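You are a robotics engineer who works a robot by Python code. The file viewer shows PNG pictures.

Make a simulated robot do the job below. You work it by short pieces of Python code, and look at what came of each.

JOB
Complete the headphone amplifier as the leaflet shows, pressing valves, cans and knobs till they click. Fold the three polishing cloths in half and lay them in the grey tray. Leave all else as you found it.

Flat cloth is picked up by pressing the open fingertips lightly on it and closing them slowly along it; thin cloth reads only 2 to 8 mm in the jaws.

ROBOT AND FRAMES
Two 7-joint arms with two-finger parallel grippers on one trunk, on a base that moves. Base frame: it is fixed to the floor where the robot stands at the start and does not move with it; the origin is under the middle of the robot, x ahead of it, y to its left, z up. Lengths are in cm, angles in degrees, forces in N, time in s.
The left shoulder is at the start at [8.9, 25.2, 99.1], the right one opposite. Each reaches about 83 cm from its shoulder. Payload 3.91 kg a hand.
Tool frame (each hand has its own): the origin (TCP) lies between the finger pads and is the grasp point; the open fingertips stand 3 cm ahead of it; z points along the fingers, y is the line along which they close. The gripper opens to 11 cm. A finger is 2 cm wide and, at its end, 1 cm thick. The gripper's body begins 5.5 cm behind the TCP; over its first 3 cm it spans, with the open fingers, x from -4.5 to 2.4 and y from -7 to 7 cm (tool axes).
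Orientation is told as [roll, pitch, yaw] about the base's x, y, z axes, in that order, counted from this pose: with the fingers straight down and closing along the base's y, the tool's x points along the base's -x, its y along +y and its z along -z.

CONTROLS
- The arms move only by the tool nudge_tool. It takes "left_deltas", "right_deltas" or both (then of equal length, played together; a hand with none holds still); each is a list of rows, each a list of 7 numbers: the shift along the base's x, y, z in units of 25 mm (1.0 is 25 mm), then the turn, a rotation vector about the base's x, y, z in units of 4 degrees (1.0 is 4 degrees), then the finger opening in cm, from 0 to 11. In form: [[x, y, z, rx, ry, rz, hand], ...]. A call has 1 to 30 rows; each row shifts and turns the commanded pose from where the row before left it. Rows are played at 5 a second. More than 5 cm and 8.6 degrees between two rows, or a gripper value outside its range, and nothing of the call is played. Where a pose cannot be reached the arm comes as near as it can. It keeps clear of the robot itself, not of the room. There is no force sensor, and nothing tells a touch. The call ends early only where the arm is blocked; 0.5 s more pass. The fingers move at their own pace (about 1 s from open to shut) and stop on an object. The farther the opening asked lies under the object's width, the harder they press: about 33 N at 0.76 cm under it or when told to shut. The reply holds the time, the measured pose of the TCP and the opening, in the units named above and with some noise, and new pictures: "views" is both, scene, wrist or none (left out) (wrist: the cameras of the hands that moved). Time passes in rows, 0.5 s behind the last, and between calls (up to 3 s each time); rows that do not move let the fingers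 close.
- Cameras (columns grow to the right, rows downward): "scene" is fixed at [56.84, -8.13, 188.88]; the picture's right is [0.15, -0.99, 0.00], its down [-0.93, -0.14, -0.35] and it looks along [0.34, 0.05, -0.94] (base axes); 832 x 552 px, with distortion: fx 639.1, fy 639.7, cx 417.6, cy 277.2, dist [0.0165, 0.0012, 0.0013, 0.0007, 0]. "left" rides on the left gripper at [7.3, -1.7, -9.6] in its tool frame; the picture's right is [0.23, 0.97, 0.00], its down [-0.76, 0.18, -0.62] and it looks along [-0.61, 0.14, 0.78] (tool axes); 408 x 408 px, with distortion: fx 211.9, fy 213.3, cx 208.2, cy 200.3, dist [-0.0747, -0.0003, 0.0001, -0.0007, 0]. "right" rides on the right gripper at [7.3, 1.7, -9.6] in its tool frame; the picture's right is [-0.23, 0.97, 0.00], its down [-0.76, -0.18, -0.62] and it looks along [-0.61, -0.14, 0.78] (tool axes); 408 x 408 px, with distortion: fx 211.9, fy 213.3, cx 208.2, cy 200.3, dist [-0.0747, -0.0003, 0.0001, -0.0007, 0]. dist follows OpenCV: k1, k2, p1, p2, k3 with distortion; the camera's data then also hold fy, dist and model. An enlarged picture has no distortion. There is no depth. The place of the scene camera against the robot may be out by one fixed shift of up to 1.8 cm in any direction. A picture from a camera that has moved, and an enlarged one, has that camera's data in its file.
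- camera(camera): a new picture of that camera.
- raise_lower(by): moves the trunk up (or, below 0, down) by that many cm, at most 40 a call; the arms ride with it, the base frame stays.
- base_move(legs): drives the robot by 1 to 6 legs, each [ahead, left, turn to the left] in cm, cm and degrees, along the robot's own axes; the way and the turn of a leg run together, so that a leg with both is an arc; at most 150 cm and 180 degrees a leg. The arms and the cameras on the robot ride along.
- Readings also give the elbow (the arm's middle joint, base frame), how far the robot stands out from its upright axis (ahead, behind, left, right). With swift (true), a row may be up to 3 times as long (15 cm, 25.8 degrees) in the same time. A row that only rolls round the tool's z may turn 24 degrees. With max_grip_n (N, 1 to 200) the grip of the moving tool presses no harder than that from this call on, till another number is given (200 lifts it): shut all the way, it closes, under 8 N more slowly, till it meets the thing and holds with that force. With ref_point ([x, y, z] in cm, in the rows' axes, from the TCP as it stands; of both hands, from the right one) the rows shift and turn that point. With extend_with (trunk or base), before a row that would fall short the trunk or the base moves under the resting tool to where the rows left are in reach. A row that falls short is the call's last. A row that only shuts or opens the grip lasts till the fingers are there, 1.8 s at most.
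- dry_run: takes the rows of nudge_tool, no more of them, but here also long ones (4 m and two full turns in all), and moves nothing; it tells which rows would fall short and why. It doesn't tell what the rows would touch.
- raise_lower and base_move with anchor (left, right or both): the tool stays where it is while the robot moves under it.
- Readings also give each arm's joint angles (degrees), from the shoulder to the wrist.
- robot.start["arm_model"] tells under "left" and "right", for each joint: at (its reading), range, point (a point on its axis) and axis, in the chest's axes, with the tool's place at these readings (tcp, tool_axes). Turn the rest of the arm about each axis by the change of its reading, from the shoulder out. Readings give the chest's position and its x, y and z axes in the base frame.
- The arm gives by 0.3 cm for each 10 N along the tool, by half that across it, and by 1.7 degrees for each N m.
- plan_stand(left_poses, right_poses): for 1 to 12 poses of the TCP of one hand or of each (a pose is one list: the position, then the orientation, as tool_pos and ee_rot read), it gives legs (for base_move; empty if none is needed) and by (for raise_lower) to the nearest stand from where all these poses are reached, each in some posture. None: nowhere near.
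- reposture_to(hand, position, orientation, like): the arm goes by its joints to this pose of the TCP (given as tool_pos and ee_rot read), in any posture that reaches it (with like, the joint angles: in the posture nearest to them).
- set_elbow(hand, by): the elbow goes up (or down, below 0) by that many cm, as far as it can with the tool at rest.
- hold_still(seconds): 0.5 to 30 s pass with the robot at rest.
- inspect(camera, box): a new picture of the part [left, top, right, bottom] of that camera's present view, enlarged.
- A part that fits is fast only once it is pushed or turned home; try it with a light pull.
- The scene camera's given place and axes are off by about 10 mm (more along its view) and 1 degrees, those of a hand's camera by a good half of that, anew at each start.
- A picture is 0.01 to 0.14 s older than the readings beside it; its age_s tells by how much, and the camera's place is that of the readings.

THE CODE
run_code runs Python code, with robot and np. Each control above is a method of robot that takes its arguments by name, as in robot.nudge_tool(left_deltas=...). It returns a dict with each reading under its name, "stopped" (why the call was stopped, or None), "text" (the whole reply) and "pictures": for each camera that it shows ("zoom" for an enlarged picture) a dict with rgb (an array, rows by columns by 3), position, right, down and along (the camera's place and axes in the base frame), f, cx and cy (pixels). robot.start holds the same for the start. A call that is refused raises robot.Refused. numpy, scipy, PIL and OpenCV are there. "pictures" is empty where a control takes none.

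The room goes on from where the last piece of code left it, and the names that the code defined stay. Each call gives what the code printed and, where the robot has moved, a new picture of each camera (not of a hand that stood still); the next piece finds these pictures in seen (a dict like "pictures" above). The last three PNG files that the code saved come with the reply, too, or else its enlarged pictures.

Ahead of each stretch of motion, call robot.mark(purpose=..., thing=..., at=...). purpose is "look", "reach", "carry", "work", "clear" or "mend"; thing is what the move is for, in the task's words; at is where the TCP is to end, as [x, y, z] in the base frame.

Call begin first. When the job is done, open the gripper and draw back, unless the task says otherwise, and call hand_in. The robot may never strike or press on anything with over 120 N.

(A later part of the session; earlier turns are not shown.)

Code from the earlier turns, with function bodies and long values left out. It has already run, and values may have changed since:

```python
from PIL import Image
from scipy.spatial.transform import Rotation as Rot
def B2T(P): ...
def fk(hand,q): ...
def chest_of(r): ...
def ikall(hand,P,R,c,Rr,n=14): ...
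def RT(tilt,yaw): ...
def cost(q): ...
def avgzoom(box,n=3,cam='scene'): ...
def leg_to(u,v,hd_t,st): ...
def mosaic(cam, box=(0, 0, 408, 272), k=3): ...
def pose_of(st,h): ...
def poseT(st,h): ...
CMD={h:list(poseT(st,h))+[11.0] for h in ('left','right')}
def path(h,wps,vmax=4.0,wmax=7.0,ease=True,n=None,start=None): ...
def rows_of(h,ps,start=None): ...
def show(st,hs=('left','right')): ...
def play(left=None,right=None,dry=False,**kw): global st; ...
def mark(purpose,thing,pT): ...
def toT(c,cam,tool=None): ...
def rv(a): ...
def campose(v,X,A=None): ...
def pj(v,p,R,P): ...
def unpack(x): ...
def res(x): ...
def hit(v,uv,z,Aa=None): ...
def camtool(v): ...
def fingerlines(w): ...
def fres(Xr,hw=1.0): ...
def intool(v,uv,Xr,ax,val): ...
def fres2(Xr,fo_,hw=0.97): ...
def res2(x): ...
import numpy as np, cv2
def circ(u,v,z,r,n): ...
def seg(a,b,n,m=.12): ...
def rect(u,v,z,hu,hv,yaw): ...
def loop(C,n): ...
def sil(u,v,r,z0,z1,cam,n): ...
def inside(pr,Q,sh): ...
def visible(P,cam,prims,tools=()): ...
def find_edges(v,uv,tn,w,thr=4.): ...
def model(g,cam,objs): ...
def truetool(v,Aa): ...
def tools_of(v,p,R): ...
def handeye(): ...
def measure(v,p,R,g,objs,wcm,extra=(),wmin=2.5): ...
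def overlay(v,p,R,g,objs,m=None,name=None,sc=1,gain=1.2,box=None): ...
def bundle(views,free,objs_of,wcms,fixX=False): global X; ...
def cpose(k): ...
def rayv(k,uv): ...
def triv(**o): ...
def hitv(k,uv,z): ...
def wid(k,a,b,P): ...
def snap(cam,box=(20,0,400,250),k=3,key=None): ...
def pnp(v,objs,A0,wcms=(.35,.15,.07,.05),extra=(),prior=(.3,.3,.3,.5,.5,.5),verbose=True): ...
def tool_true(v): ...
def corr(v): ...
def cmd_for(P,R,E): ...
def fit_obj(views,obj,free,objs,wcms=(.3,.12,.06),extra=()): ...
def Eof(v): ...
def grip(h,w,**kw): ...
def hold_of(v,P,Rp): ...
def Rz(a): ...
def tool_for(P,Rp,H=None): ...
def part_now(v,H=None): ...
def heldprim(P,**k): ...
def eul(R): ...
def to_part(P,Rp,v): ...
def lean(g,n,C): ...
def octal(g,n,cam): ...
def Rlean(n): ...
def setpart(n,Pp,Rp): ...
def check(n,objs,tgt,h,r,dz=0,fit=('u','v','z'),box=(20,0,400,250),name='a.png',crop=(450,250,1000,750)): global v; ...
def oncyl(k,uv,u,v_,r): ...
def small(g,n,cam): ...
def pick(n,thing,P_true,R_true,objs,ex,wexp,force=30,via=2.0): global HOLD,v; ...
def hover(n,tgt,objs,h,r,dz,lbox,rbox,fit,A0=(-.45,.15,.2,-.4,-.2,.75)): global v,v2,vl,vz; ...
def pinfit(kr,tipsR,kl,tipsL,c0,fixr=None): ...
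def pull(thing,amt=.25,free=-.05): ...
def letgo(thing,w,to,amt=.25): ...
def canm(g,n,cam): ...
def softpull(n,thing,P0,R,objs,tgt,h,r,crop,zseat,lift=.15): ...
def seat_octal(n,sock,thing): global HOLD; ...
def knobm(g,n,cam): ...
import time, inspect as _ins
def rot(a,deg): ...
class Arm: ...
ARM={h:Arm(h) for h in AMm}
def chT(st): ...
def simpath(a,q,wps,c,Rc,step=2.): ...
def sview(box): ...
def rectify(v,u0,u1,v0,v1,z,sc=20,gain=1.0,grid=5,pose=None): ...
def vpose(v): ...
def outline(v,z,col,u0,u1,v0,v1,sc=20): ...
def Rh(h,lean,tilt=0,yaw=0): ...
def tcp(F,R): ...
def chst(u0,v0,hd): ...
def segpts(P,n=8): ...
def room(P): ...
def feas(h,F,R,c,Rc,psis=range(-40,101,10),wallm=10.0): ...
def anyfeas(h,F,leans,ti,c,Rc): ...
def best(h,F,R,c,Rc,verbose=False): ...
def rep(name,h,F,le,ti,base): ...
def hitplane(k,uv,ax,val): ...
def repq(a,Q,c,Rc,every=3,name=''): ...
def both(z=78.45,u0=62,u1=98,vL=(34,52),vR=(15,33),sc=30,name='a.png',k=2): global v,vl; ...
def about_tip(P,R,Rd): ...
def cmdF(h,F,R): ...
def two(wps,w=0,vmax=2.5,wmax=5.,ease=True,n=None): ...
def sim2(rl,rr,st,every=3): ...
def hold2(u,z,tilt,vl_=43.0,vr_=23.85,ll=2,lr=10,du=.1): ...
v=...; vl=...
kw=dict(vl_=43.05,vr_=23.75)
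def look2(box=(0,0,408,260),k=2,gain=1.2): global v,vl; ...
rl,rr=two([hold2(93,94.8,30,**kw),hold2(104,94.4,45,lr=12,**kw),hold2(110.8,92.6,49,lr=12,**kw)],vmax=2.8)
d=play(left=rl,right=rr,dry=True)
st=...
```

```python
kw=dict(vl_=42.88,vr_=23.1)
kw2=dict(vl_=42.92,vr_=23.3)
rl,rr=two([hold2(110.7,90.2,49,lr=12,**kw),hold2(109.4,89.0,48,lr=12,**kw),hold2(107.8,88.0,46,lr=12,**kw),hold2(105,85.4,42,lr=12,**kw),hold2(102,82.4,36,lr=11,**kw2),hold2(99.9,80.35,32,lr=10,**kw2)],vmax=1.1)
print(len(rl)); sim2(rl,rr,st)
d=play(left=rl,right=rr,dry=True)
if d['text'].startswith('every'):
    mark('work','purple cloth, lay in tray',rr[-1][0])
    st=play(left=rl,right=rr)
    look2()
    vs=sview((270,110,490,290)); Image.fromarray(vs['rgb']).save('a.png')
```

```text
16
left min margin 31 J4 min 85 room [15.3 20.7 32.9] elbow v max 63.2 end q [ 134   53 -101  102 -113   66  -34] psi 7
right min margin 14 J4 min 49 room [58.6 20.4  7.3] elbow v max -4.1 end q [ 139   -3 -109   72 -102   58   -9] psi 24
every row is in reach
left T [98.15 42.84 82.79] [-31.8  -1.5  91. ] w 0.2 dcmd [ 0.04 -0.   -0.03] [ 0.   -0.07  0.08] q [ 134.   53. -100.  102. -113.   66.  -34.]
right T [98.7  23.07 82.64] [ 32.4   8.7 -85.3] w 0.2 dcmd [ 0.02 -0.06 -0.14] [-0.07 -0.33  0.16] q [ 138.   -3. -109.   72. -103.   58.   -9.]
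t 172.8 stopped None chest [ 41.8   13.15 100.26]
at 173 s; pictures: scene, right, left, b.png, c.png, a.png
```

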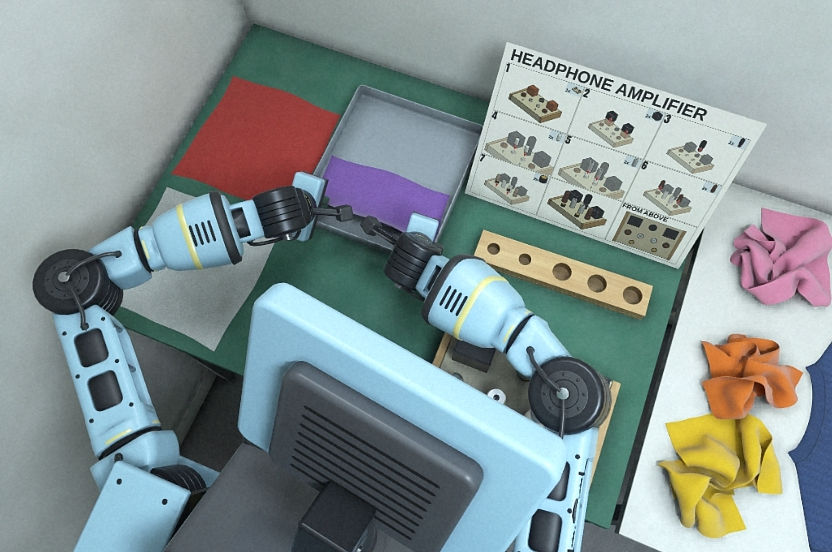

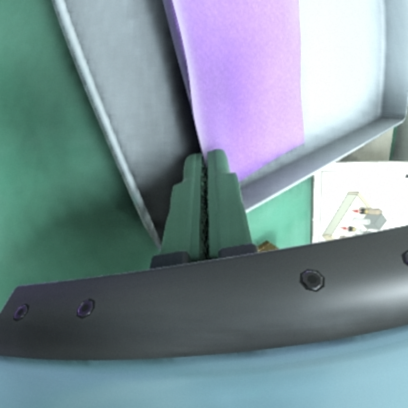

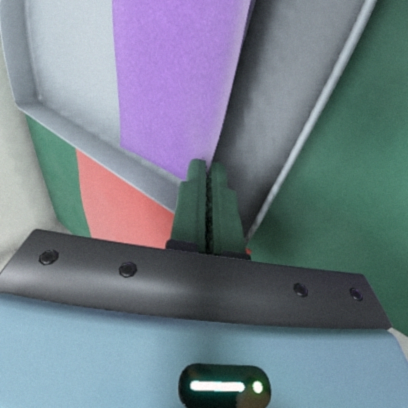

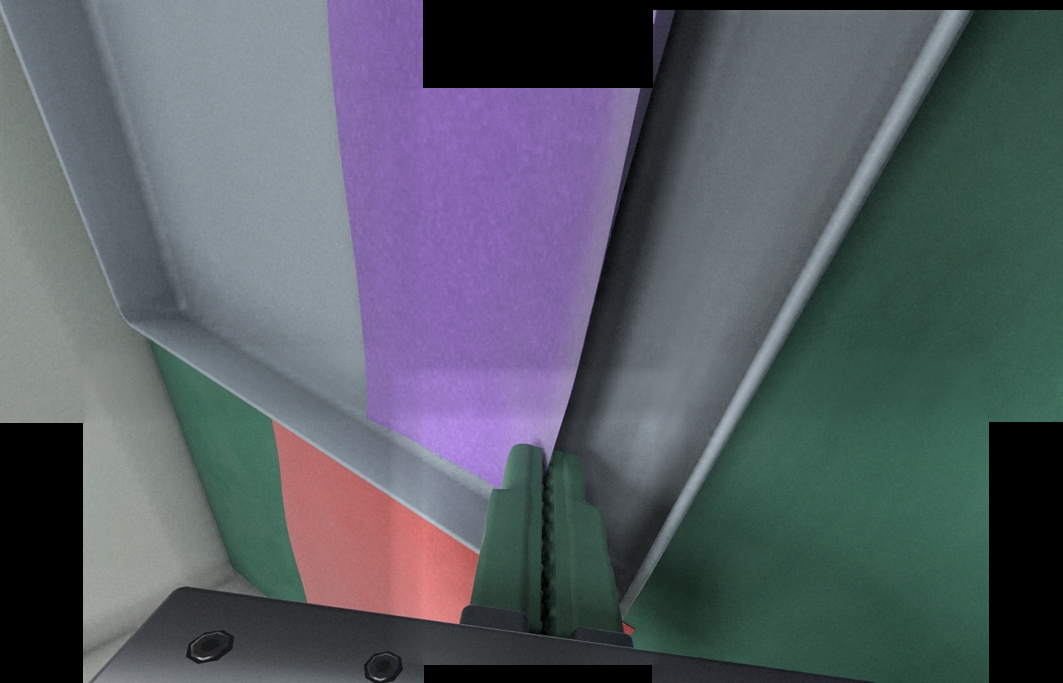

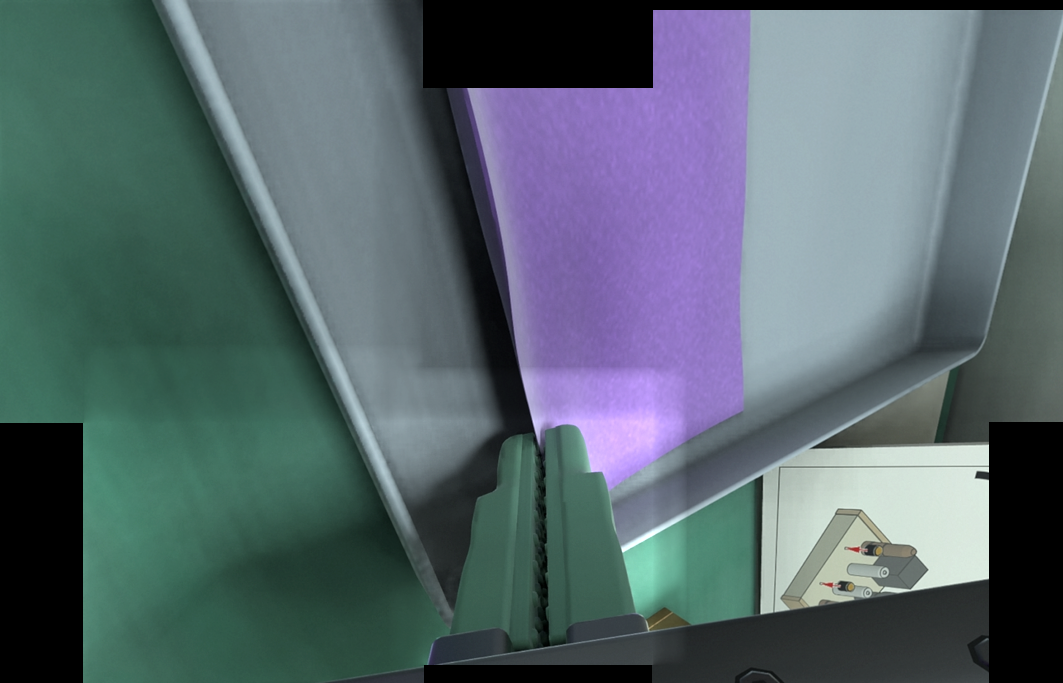

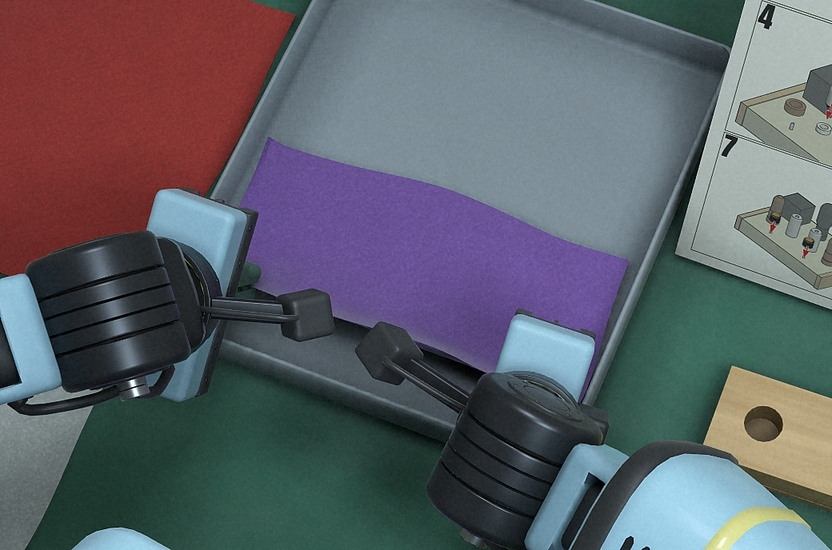

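```python
a=snap('left',box=(105,110,185,190),k=6); b=snap('right',box=(235,110,315,190),k=6)
def norm(im,g=1.3): return np.clip(im*g,0,255).astype(np.uint8)
Image.fromarray(norm(a['rgb'],1.1)).save('a.png'); Image.fromarray(norm(b['rgb'],1.1)).save('b.png')
vs=sview((320,140,460,233)); Image.fromarray(rectify(vs,96,114,19,48,78.9,sc=40,gain=1.7,grid=0)).save('c.png')
```

```text
at 173 s; pictures: a.png, b.png, c.png
```

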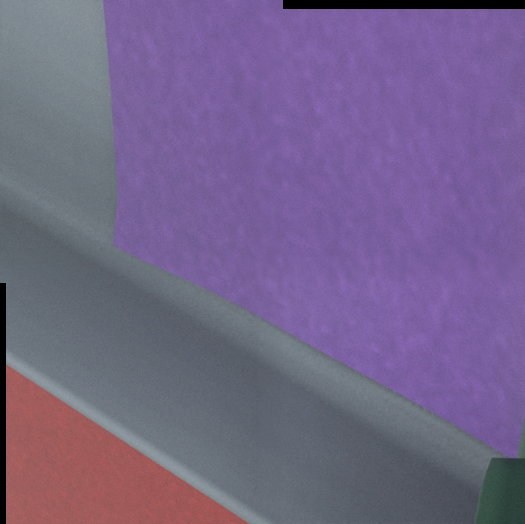

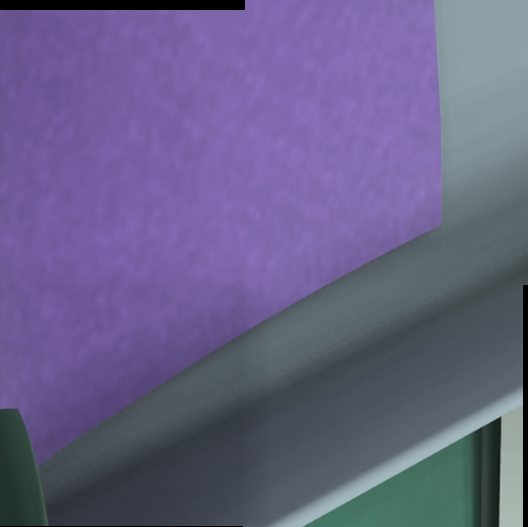

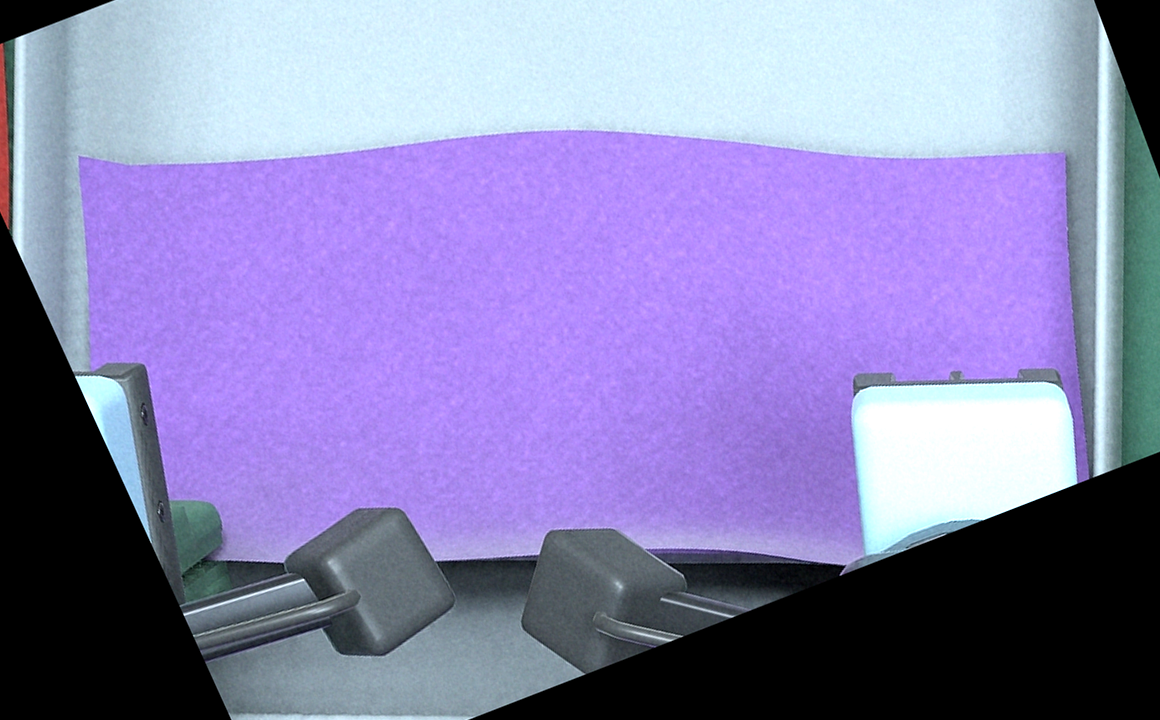

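```python
TOPS=np.array([[82.1,-2.6,92.2],[75,7.4,90.2],[74.8,-12.4,90.2],[84.8,9.7,88.8],[79.6,9.7,88.8],[84.6,-8.4,88.8]]); TOPR=np.array([2,1.5,1.5,0,0,0])
def room(P):
    S=segpts(P,10); wall=78.5-S[:,1].max()
    over=(S[:,0]>58); tab=(S[over,2].min()-78.3) if over.any() else 99
    amp=(np.linalg.norm(S[:,None]-TOPS[None],axis=2)-TOPR).min()
    return wall,tab,amp
def score(h,F,R,c,Rc,psis):
    a=ARM[h]; bs=(-99,None,None)
    for ps in psis:
        for q in a.sols(tcp(F,R),R,c,Rc,ps):
            if q[5]<0 or q[0]<60: continue
            P=a.world(q,c,Rc)[2]; w,t,am=room(P)
            s=min((a.marg(q).min()-2)/2,(q[1]+10)/2,(q[3]-26)/4,78.5-P[3][1]-9,am-8.5,t-10)
            if s>bs[0]: bs=(s,ps,q)
    return bs
PSL=(0,10,20,30,40,48,55); PSR=(0,12,25,38)
KS={'white':[('left',(80.15,70.7,78.4),13,0),('right',(79.4,51.3,78.4),20,0)],
    'red':[('left',(107.8,70.4,78.4),13,0),('right',(107,51,78.4),22,0)],
    'far':[('left',(123.3,43,92),2,49),('right',(123.3,23.6,92),11,49)],
    'mid':[('left',(106,43,81),2,32),('right',(106,23.6,81),10,32)]}
def sc_all(keys,base):
    c,Rc=chst(*base); out=[]
    for k in keys:
        for h,F,le,ti in KS[k]:
            s=score(h,F,Rh(h,le,ti),c,Rc,PSL if h=='left' else PSR); out.append((k,h)+s)
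            if s[0]<-1: return -9,out
    return min(o[2] for o in out),out
t0=time.time()
for keys,us,vs__,hs in ((['white'],range(30,48,3),range(6,24,3),range(16,42,4)),(['red','far','mid'],range(42,54,2),range(22,40,2),range(8,26,3)),(['red'],range(40,54,2),range(22,40,2),range(10,32,3))):
    L=[]
    for u0 in us:
        for v0 in vs__:
            for hd in hs:
                s,o=sc_all(keys,(u0,v0,hd)); L.append((s,(u0,v0,hd),o))
    L.sort(key=lambda x:-x[0]); print(keys,[(round(float(x[0]),1),x[1]) for x in L[:10]])
    for o in L[0][2]: print('   ',o[0],o[1],round(float(o[2]),1),o[3],None if o[4] is None else np.round(o[4]).astype(int))
print(time.time()-t0)
```

```text
['white'] [(6.4, (33, 15, 36)), (6.2, (33, 15, 32)), (5.9, (30, 18, 32)), (5.5, (36, 15, 36)), (5.5, (33, 18, 40)), (5.4, (36, 12, 36)), (5.3, (33, 18, 36)), (5.3, (30, 21, 36)), (5.2, (36, 12, 40)), (5.2, (36, 15, 40))]
    white left 6.4 30 [ 139   10 -120   52  -76   78  -88]
    white right 6.5 38 [ 151    9 -124   88  -67   44   13]
['red', 'far', 'mid'] [(2.4, (44, 28, 14)), (1.9, (46, 26, 17)), (1.9, (46, 28, 14)), (1.7, (46, 28, 17)), (1.7, (46, 26, 14)), (1.7, (48, 26, 17)), (1.6, (48, 26, 14)), (1.6, (46, 24, 17)), (1.5, (48, 24, 17)), (1.5, (48, 22, 20))]
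    red left 3.2 48 [ 141    9 -139   40  -57   77  -83]
    red right 2.6 38 [ 140   -5 -125   48  -41   56  -38]
    far left 2.4 0 [ 133   -5  -87   42 -119   58  -48]
    far right 4.9 25 [ 154   35 -121   87 -111   47  -16]
    mid left 6.2 40 [ 153    7 -124   90  -96   50  -15]
    mid right 4.4 25 [ 154   42 -124  117 -113   57    5]
['red'] [(2.8, (46, 30, 19)), (2.4, (44, 32, 16)), (2.4, (44, 30, 16)), (2.3, (46, 28, 19)), (2.3, (46, 28, 16)), (2.1, (48, 30, 22)), (2.1, (44, 30, 13)), (2.0, (48, 32, 25)), (2.0, (42, 34, 13)), (1.9, (46, 26, 19))]
    red left 2.9 48 [ 141    2 -137   40  -57   77  -81]
    red right 2.8 38 [ 146    9 -126   71  -47   48  -28]
11.232901096343994
at 173 s; pictures: none, as the robot has not moved
```

```python
def baseT(st):
    x,y,hd=st['robot x, y, heading']; p=B2T(np.array([x,y,0.])); return np.array([p[0],p[1],hd+13.2])
bn=baseT(st); print(bn)
def reloc(F,R,b_from,b_to):
    """pose that, riding with the base from b_to's frame, is (F,R) in b_from's frame"""
    Rr=rot([0,0,1],b_to[2]-b_from[2]); return Rr@(np.array(F,float)-[b_from[0],b_from[1],0])+[b_to[0],b_to[1],0],Rr@R
BW=np.array([bn[0],bn[1],28.0])
FLw=np.array([80.17,70.7,78.45]); FRw=np.array([79.42,51.2,78.45]); RLw=Rh('left',9); RRw=Rh('right',16)
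preL=reloc(FLw+[0,-.8,7],RLw,BW,bn); preR=reloc(FRw+[0,-.8,7],RRw,BW,bn); print(preL[0],preR[0])
e=hold2(99.9,80.35,32,lr=10,**kw2)
back=lambda d:(e[0]-d*e[1][:,2],e[1],e[2]-d*e[3][:,2],e[3])
sv={h:list(CMD[h]) for h in CMD}
op=[(CMD['left'][0],CMD['left'][1],1.8)],[(CMD['right'][0],CMD['right'][1],1.8)]
rl,rr=two([back(1.5)+(1.8,),back(4)+(1.8,),(np.array([98.2,43.6,86.2]),Rh('left',5,17,-12),np.array([94.6,25.2,86.2]),Rh('right',13,17,-12),5),(preL[0],preL[1],preR[0],preR[1],5)],vmax=1.8,wmax=6)
print(len(rl)); sim2(rl,rr,st)
d=play(left=op[0]+rl,right=op[1]+rr,dry=True)
if d['text'].startswith('every'):
    mark('clear','purple cloth',rr[-1][0])
    st=play(left=op[0]+rl,right=op[1]+rr)
    vs=sview((270,110,490,290)); Image.fromarray(vs['rgb']).save('a.png')
    look2()
    c,Rc=chst(*BW)
    for h in ARM:
        P=ARM[h].world(np.array(st[h+'_joint angles']),c,Rc)[2]; print(h,'after turn elbow',np.round(P[3],1),'wrist',np.round(P[5],1))
```

```text
[34.56 13.38  0.4 ]
[101.16  42.34  85.45] [91.46 25.4  85.45]
11
left min margin 22 J4 min 67 room [14.5 21.4 34.4] elbow v max 64.0 end q [ 140   33 -100   67  -87   93  -84] psi 8
right min margin 18 J4 min 67 room [56.5 21.1 10.2] elbow v max -6.2 end q [139  -2 -96  68 -78  73   9] psi 12
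every row is in reach
left T [100.74  41.93  88.27] [ 0.3 -8.6 62.3] w 4.98 dcmd [ 0.09 -0.02 -0.07] [-0.02  0.17  0.08] q [ 140.   32. -100.   67.  -87.   93.  -85.]
right T [91.52 24.96 88.01] [  -0.3   15.9 -118.4] w 4.98 dcmd [-0.01 -0.06 -0.12] [-0.25 -0.05  0.08] q [139.  -2. -96.  68. -77.  73.   9.]
t 176.0 stopped None chest [ 41.8   13.15 100.29]
left after turn elbow [ 49.   67.  105.4] wrist [ 79.8  67.  107.1]
right after turn elbow [ 80.8  14.4 106.3] wrist [ 79.6  45.2 106.3]
at 176 s; pictures: scene, right, left, a.png, b.png, c.png
```

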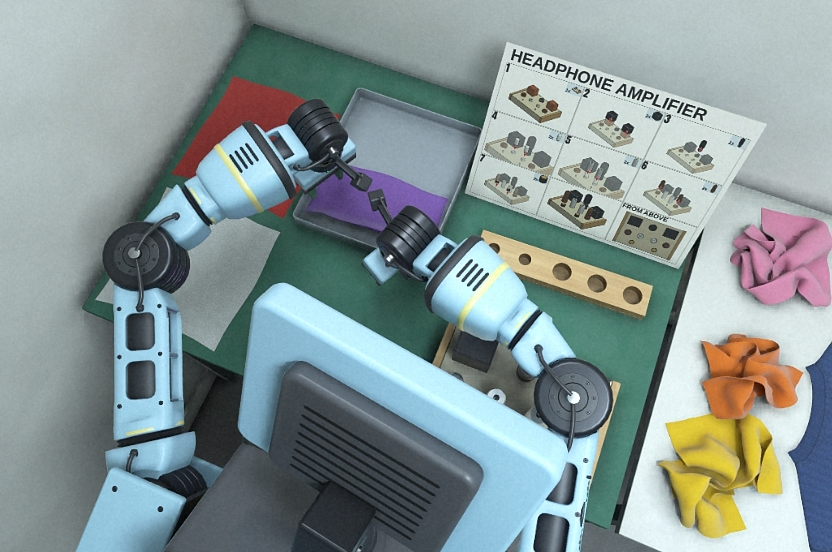

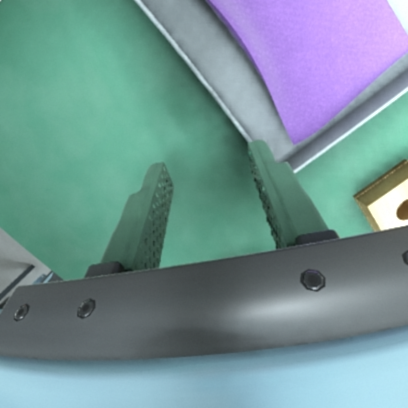

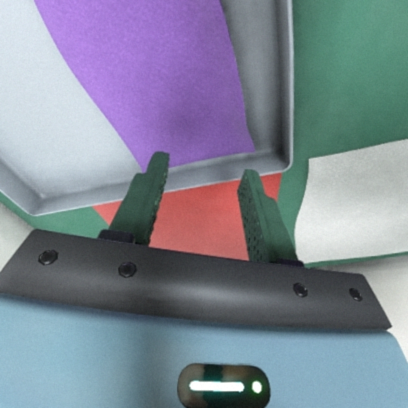

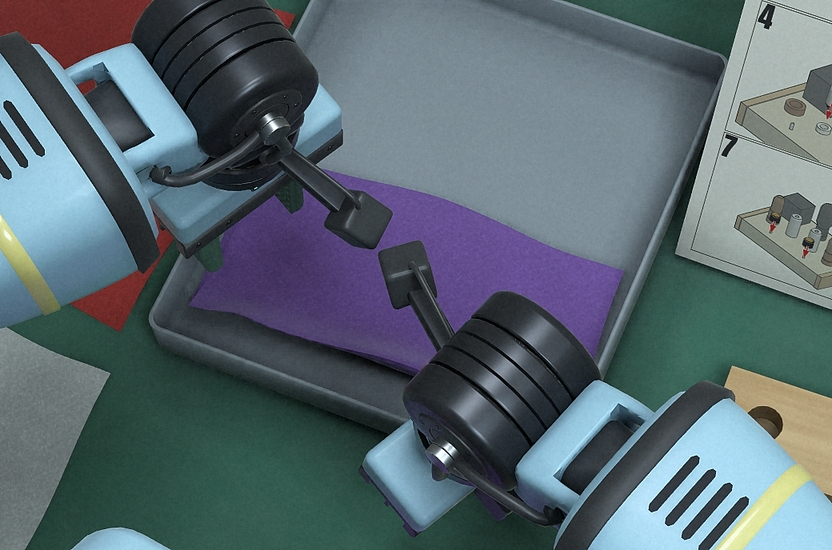

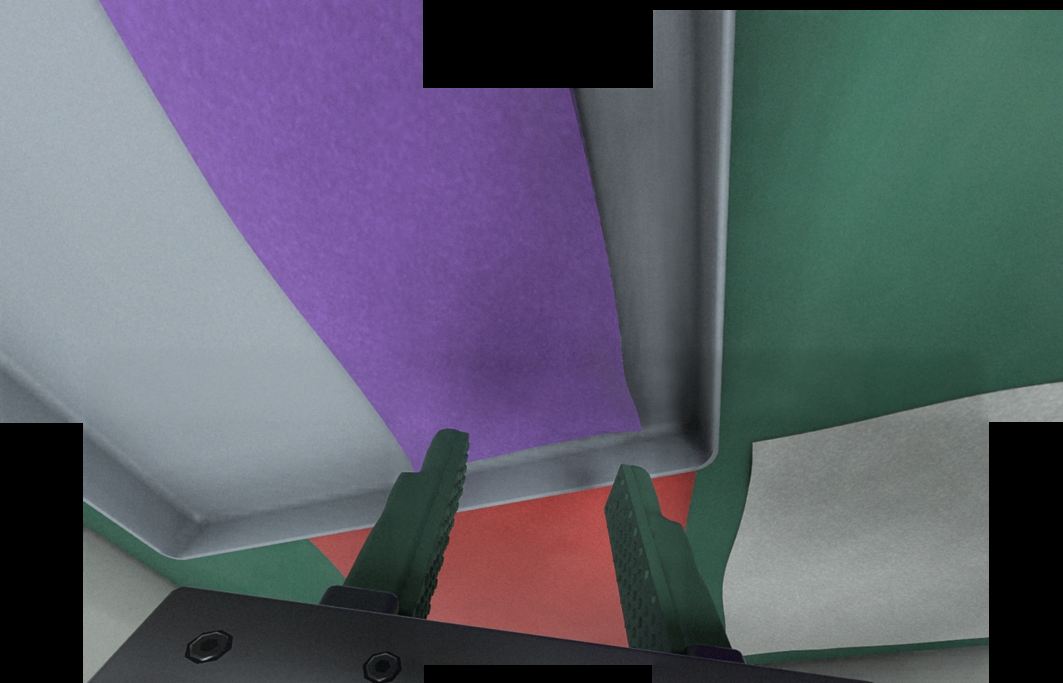

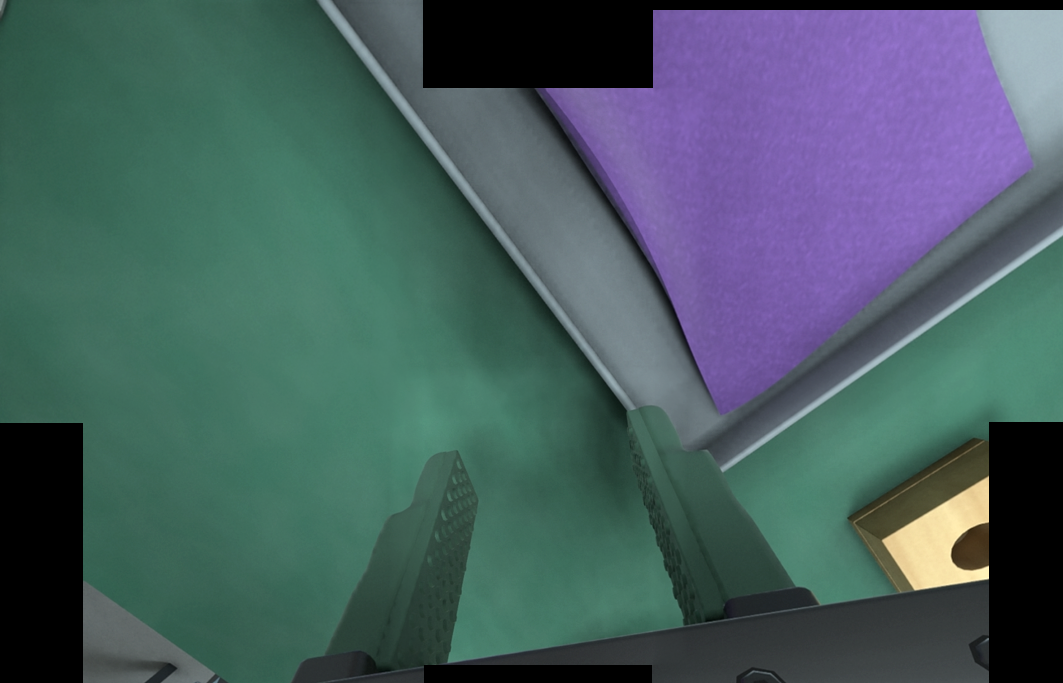

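```python
mark('reach','white cloth',tcp(FRw+[0,-.8,7],RRw))
st=robot.base_move(legs=[[0,0,27.6]]); print(st['text'])
for h in CMD:
    p,R=poseT(st,h); CMD[h]=[p,R,5.0]
show(st); print(baseT(st))
both(u0=62,u1=98,vL=(61,80),vR=(43,61))
```

```text
clock: 177.8
left_tool_pos: [94.37, 48.24, 88.32]
left_ee_rot: [0.2, -8.6, 75.7]
left_gripper_width: 4.98
left_joint angles: [139.6, 32.5, -100.0, 66.9, -87.2, 92.9, -84.5]
left_elbow: [63.91, 53.31, 105.52]
right_tool_pos: [89.35, 29.58, 88.05]
right_ee_rot: [-0.2, 15.9, -105.0]
right_gripper_width: 4.98
right_joint angles: [139.4, -2.4, -96.3, 68.2, -77.5, 72.9, 8.6]
right_elbow: [81.59, -5.6, 106.29]
trunk travel left (down, up): [-25.0, 26.5]
robot x, y, heading: [36.39, 4.74, 13.5]
stands out: [72.0, 32.0, 48.0, 31.0]
chest position: [43.69, 6.59, 100.28]
chest axes: [[0.7841, 0.1896, -0.591], [-0.2349, 0.972, 0.0002], [0.5745, 0.1387, 0.8067]]
left T [80.86 68.51 88.32] [ 0.2 -8.6 88.9] w 4.98 dcmd [0. 0. 0.] [0. 0. 0.] q [ 140.   32. -100.   67.  -87.   93.  -84.]
right T [80.23 49.2  88.05] [ -0.2  15.9 -91.8] w 4.98 dcmd [0. 0. 0.] [0. 0. 0.] q [139.  -2. -96.  68. -78.  73.   9.]
t 177.8 stopped None chest [ 41.03  16.39 100.28]
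[34.35 12.92 26.7 ]
at 178 s; pictures: scene, right, left, a.png, b.png, c.png
```

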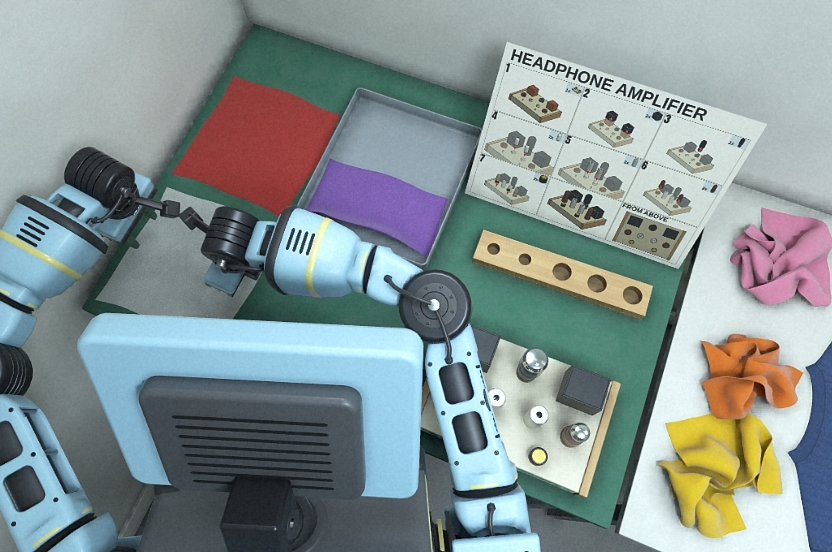

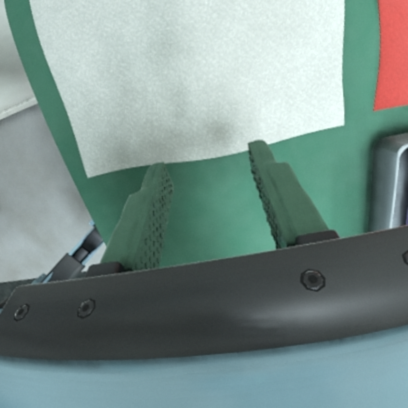

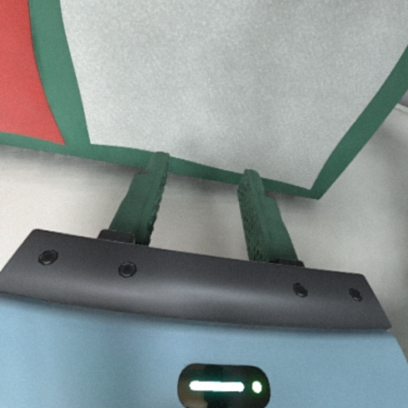

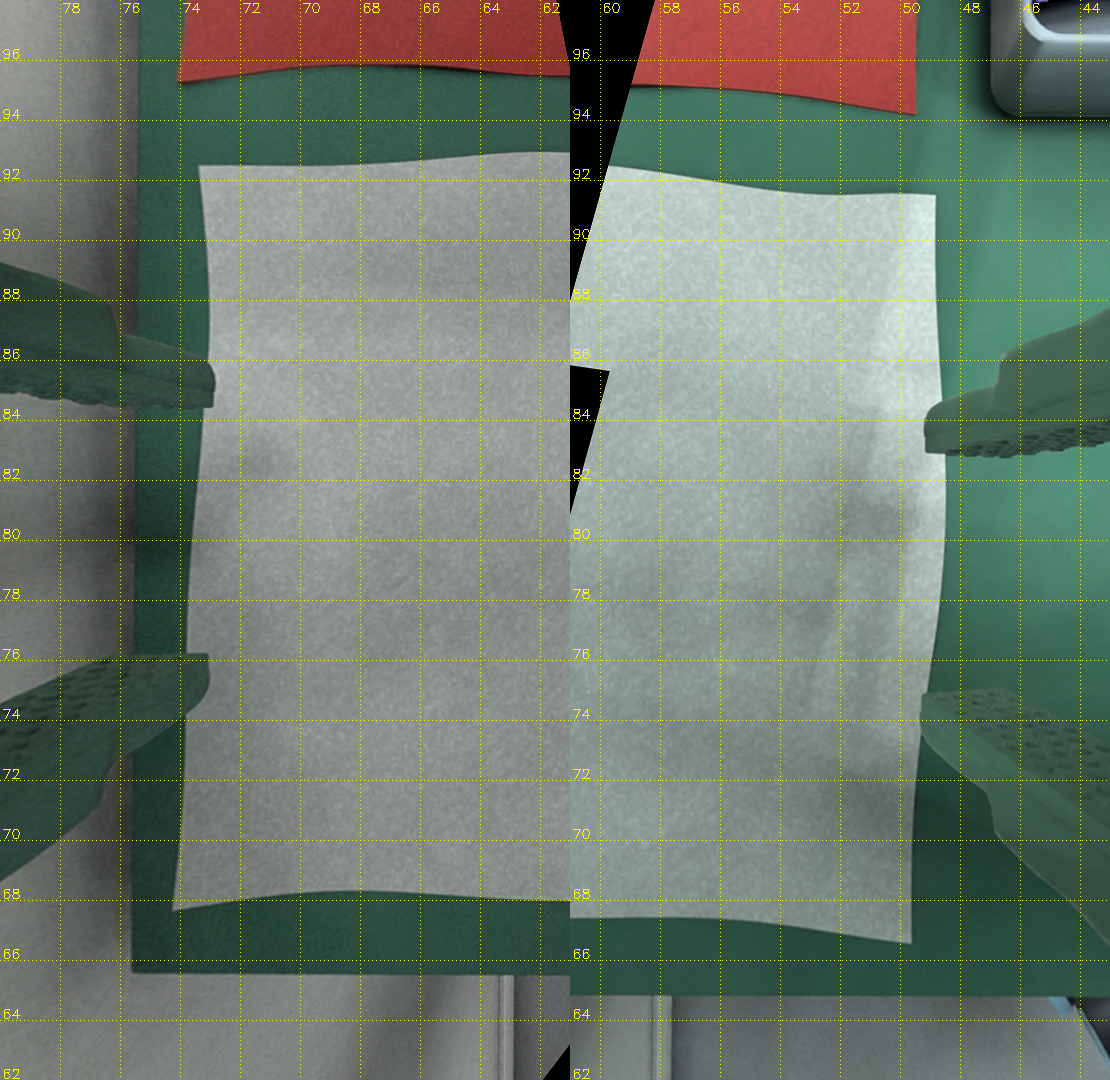

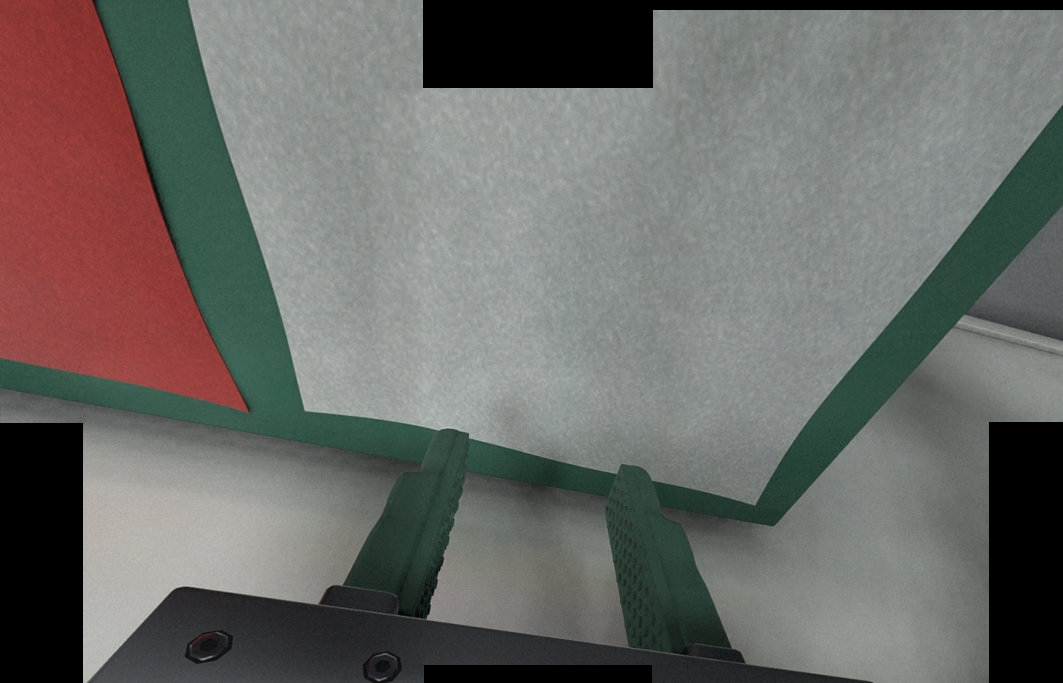

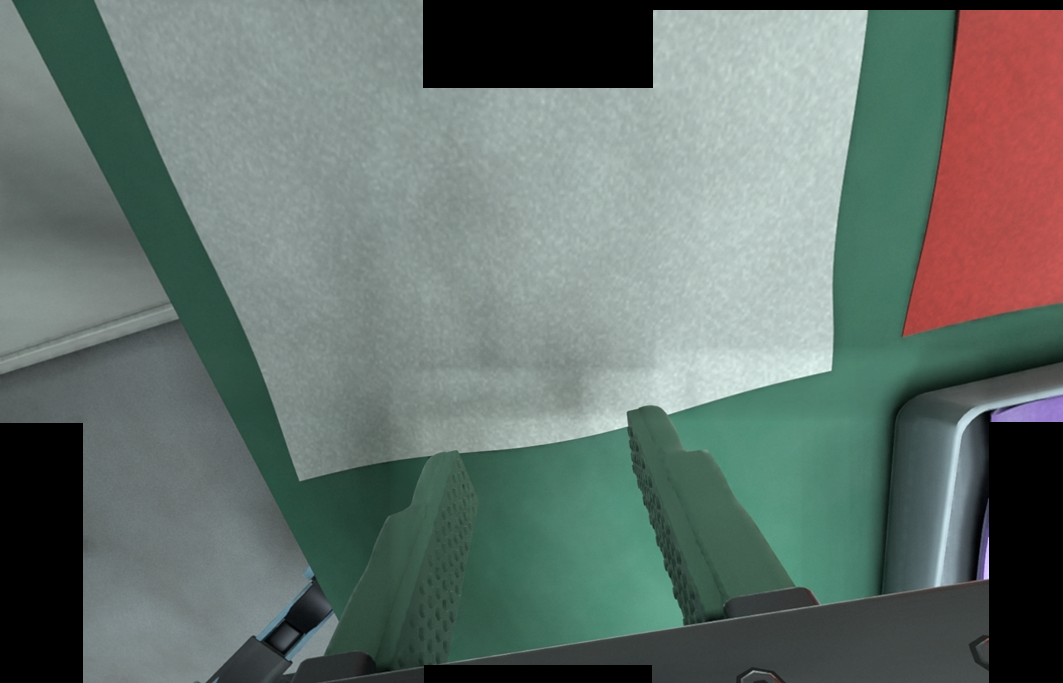

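```python
EL=(np.array([.3,-.03,.07]),rv([.2,0.05,.13]))
ER=(np.array([-.45,-.35,.15]),rv([-.3,.25,.8]))
def dcmd(h):
    p,R=poseT(st,h); return p-CMD[h][0],np.degrees(Rot.from_matrix(R@CMD[h][1].T).as_rotvec())
def touch2(FL,RL,FR,RR,thing,w=5.0,vmax=1.6):
    global st
    zl=78.27+abs(RL[2,0]); zr=78.27+abs(RR[2,0])
    FL=np.r_[FL[:2],zl]; FR=np.r_[FR[:2],zr]
    rl,rr=two([(FL+[0,0,2.2],RL,FR+[0,0,2.2],RR,w),(FL+[0,0,.55],RL,FR+[0,0,.55],RR,w)],vmax=vmax)
    for dz in (.22,0):
        a=cmdF('left',FL+[0,0,dz],RL); b=cmdF('right',FR+[0,0,dz],RR); rl.append((a[0],a[1],w)); rr.append((b[0],b[1],w))
    sim2(rl,rr,st)
    d=play(left=rl,right=rr,dry=True)
    if not d['text'].startswith('every'): return False
    mark('reach',thing,rr[-1][0]); st=play(left=rl,right=rr); return True
FLw=np.array([80.33,70.9,78.45]); FRw=np.array([79.25,51.25,78.45])
RLw=Rh('left',9,0,-2); RRw=Rh('right',16,0,-2)
if touch2(FLw,RLw,FRw,RRw,'white cloth'):
    both(u0=62,u1=98,vL=(61,80),vR=(43,61))
```

```text
left min margin 23 J4 min 67 room [10.9 21.8 53.7] elbow v max 67.6 end q [ 134   35 -102   69  -90   86  -86] psi 10
right min margin 18 J4 min 66 room [33.1 21.2 10.4] elbow v max 14.8 end q [ 134   -5 -101   66  -82   67   11] psi 13
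every row is in reach
left T [79.98 70.54 81.4 ] [-0.3 -8.8 88.1] w 4.98 dcmd [-0.04  0.08  0.08] [-0.01 -0.24  0.18] q [ 133.   36. -101.   69.  -91.   86.  -86.]
right T [79.61 50.81 81.36] [  0.3  16.1 -92.7] w 4.98 dcmd [-0.06  0.04  0.08] [-0.21 -0.04  0.02] q [ 134.   -6. -100.   66.  -82.   67.   11.]
t 179.8 stopped None chest [ 40.99  16.39 100.29]
at 180 s; pictures: scene, right, left, a.png, b.png, c.png
```

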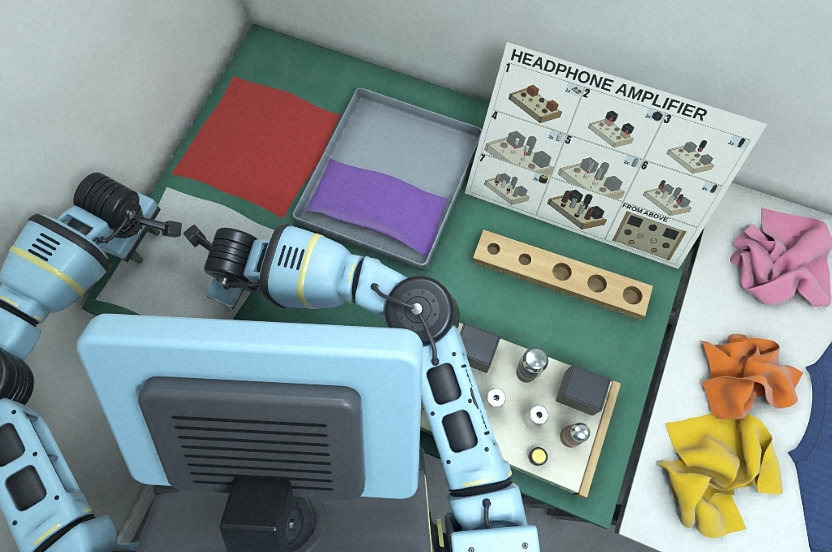

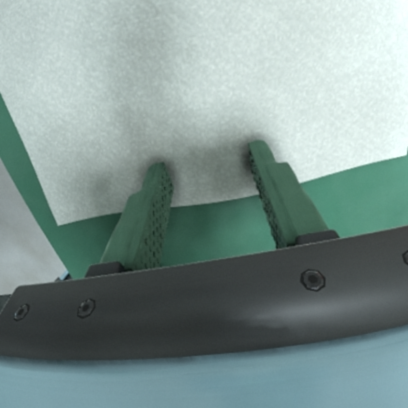

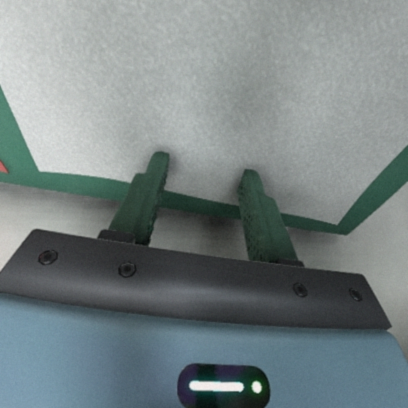

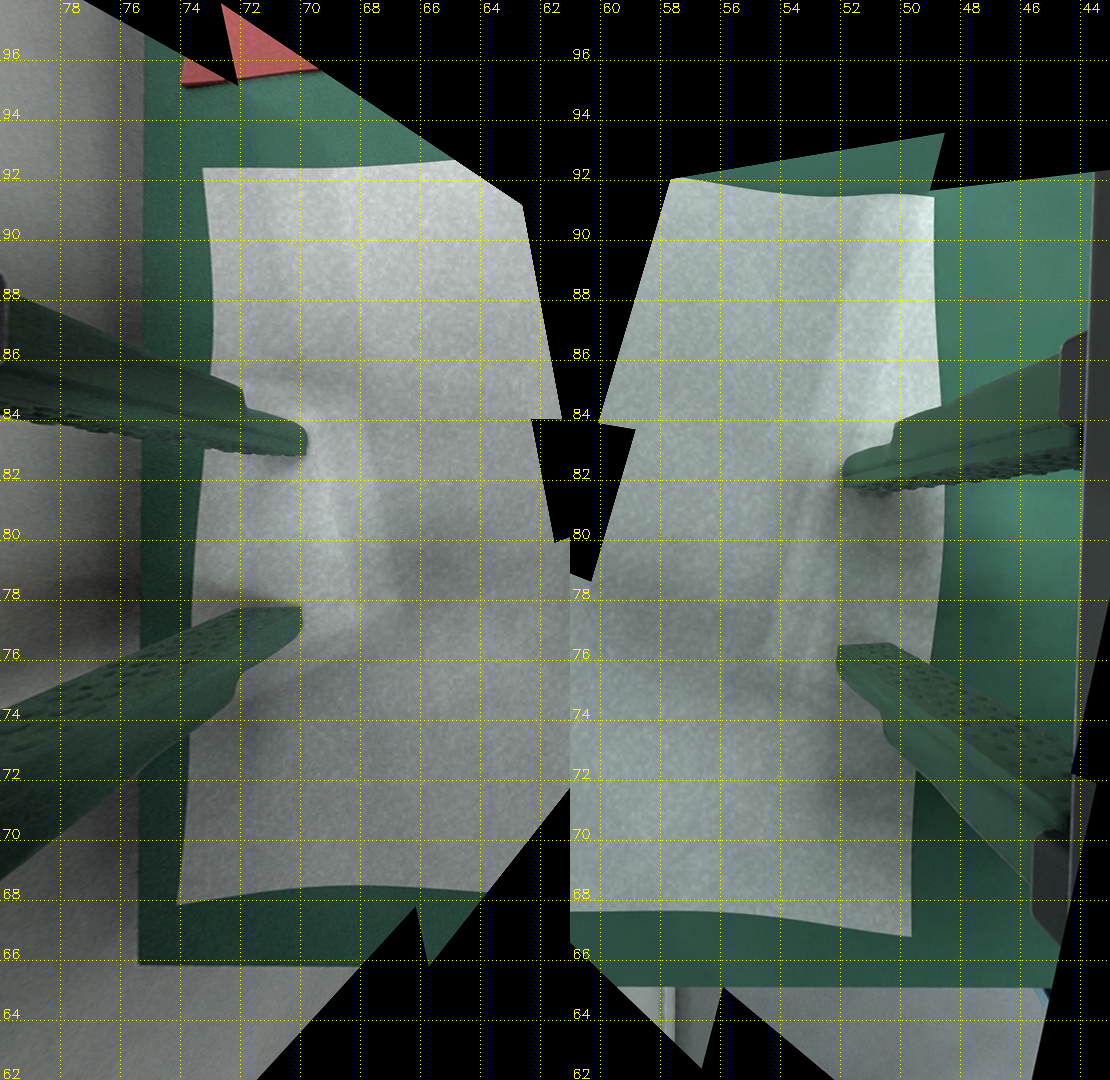

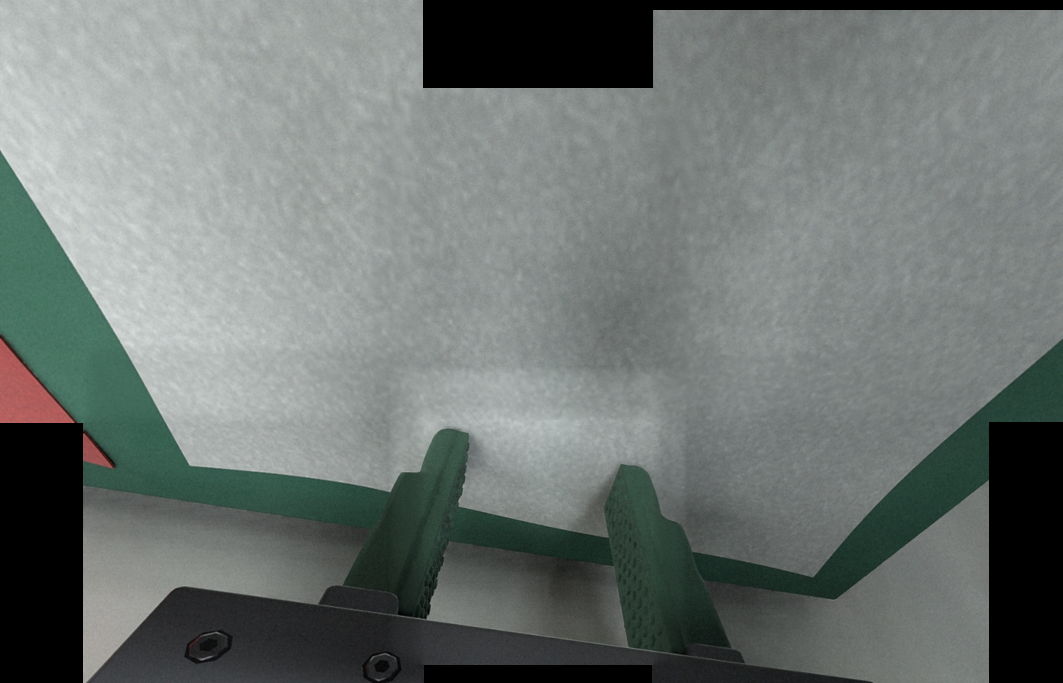

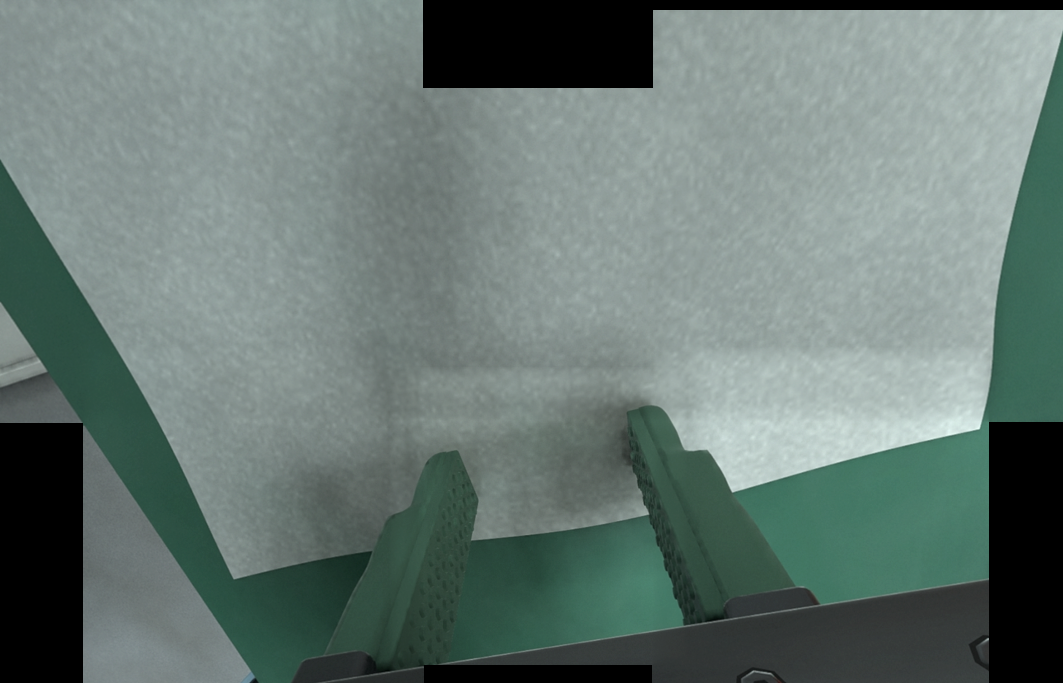

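```python
def close2(thing,give=0.26,free=-0.08):
    global st
    rows={}
    for h in ('left','right'):
        dp,dr=dcmd(h); P,R,_=CMD[h]
        P,R=about_tip(P+[0,0,-(give-(dp[2]-free))],R,rot([0,1,0],np.clip(dr[1],-.4,.4)*.8 if abs(dr[1])>.12 else 0.0))
        rows[h]=[(P,R,w) for w in [5,4.6,4.2,3.8,3.4,3.0,2.6,2.2,1.8,1.4,1.0,.6,0,0]]
    mark('work',thing+', pinch',rows['right'][-1][0])
    st=play(left=rows['left'],right=rows['right'],max_grip_n=30)
close2('white cloth')
both(u0=62,u1=98,vL=(61,80),vR=(43,61))
```

```text
left T [79.99 70.51 81.39] [-0.5 -9.1 88.2] w 0.2 dcmd [-0.01  0.05  0.17] [ 0.28 -0.26  0.25] q [ 133.   36. -101.   69.  -91.   86.  -85.]
right T [79.57 50.75 81.34] [  0.4  16.3 -92.7] w 0.2 dcmd [-0.1  -0.02  0.16] [-0.02 -0.15 -0.01] q [ 134.   -5. -100.   67.  -82.   67.   11.]
t 185.4 stopped None chest [ 40.98  16.42 100.29]
at 185 s; pictures: scene, right, left, a.png, b.png, c.png
```

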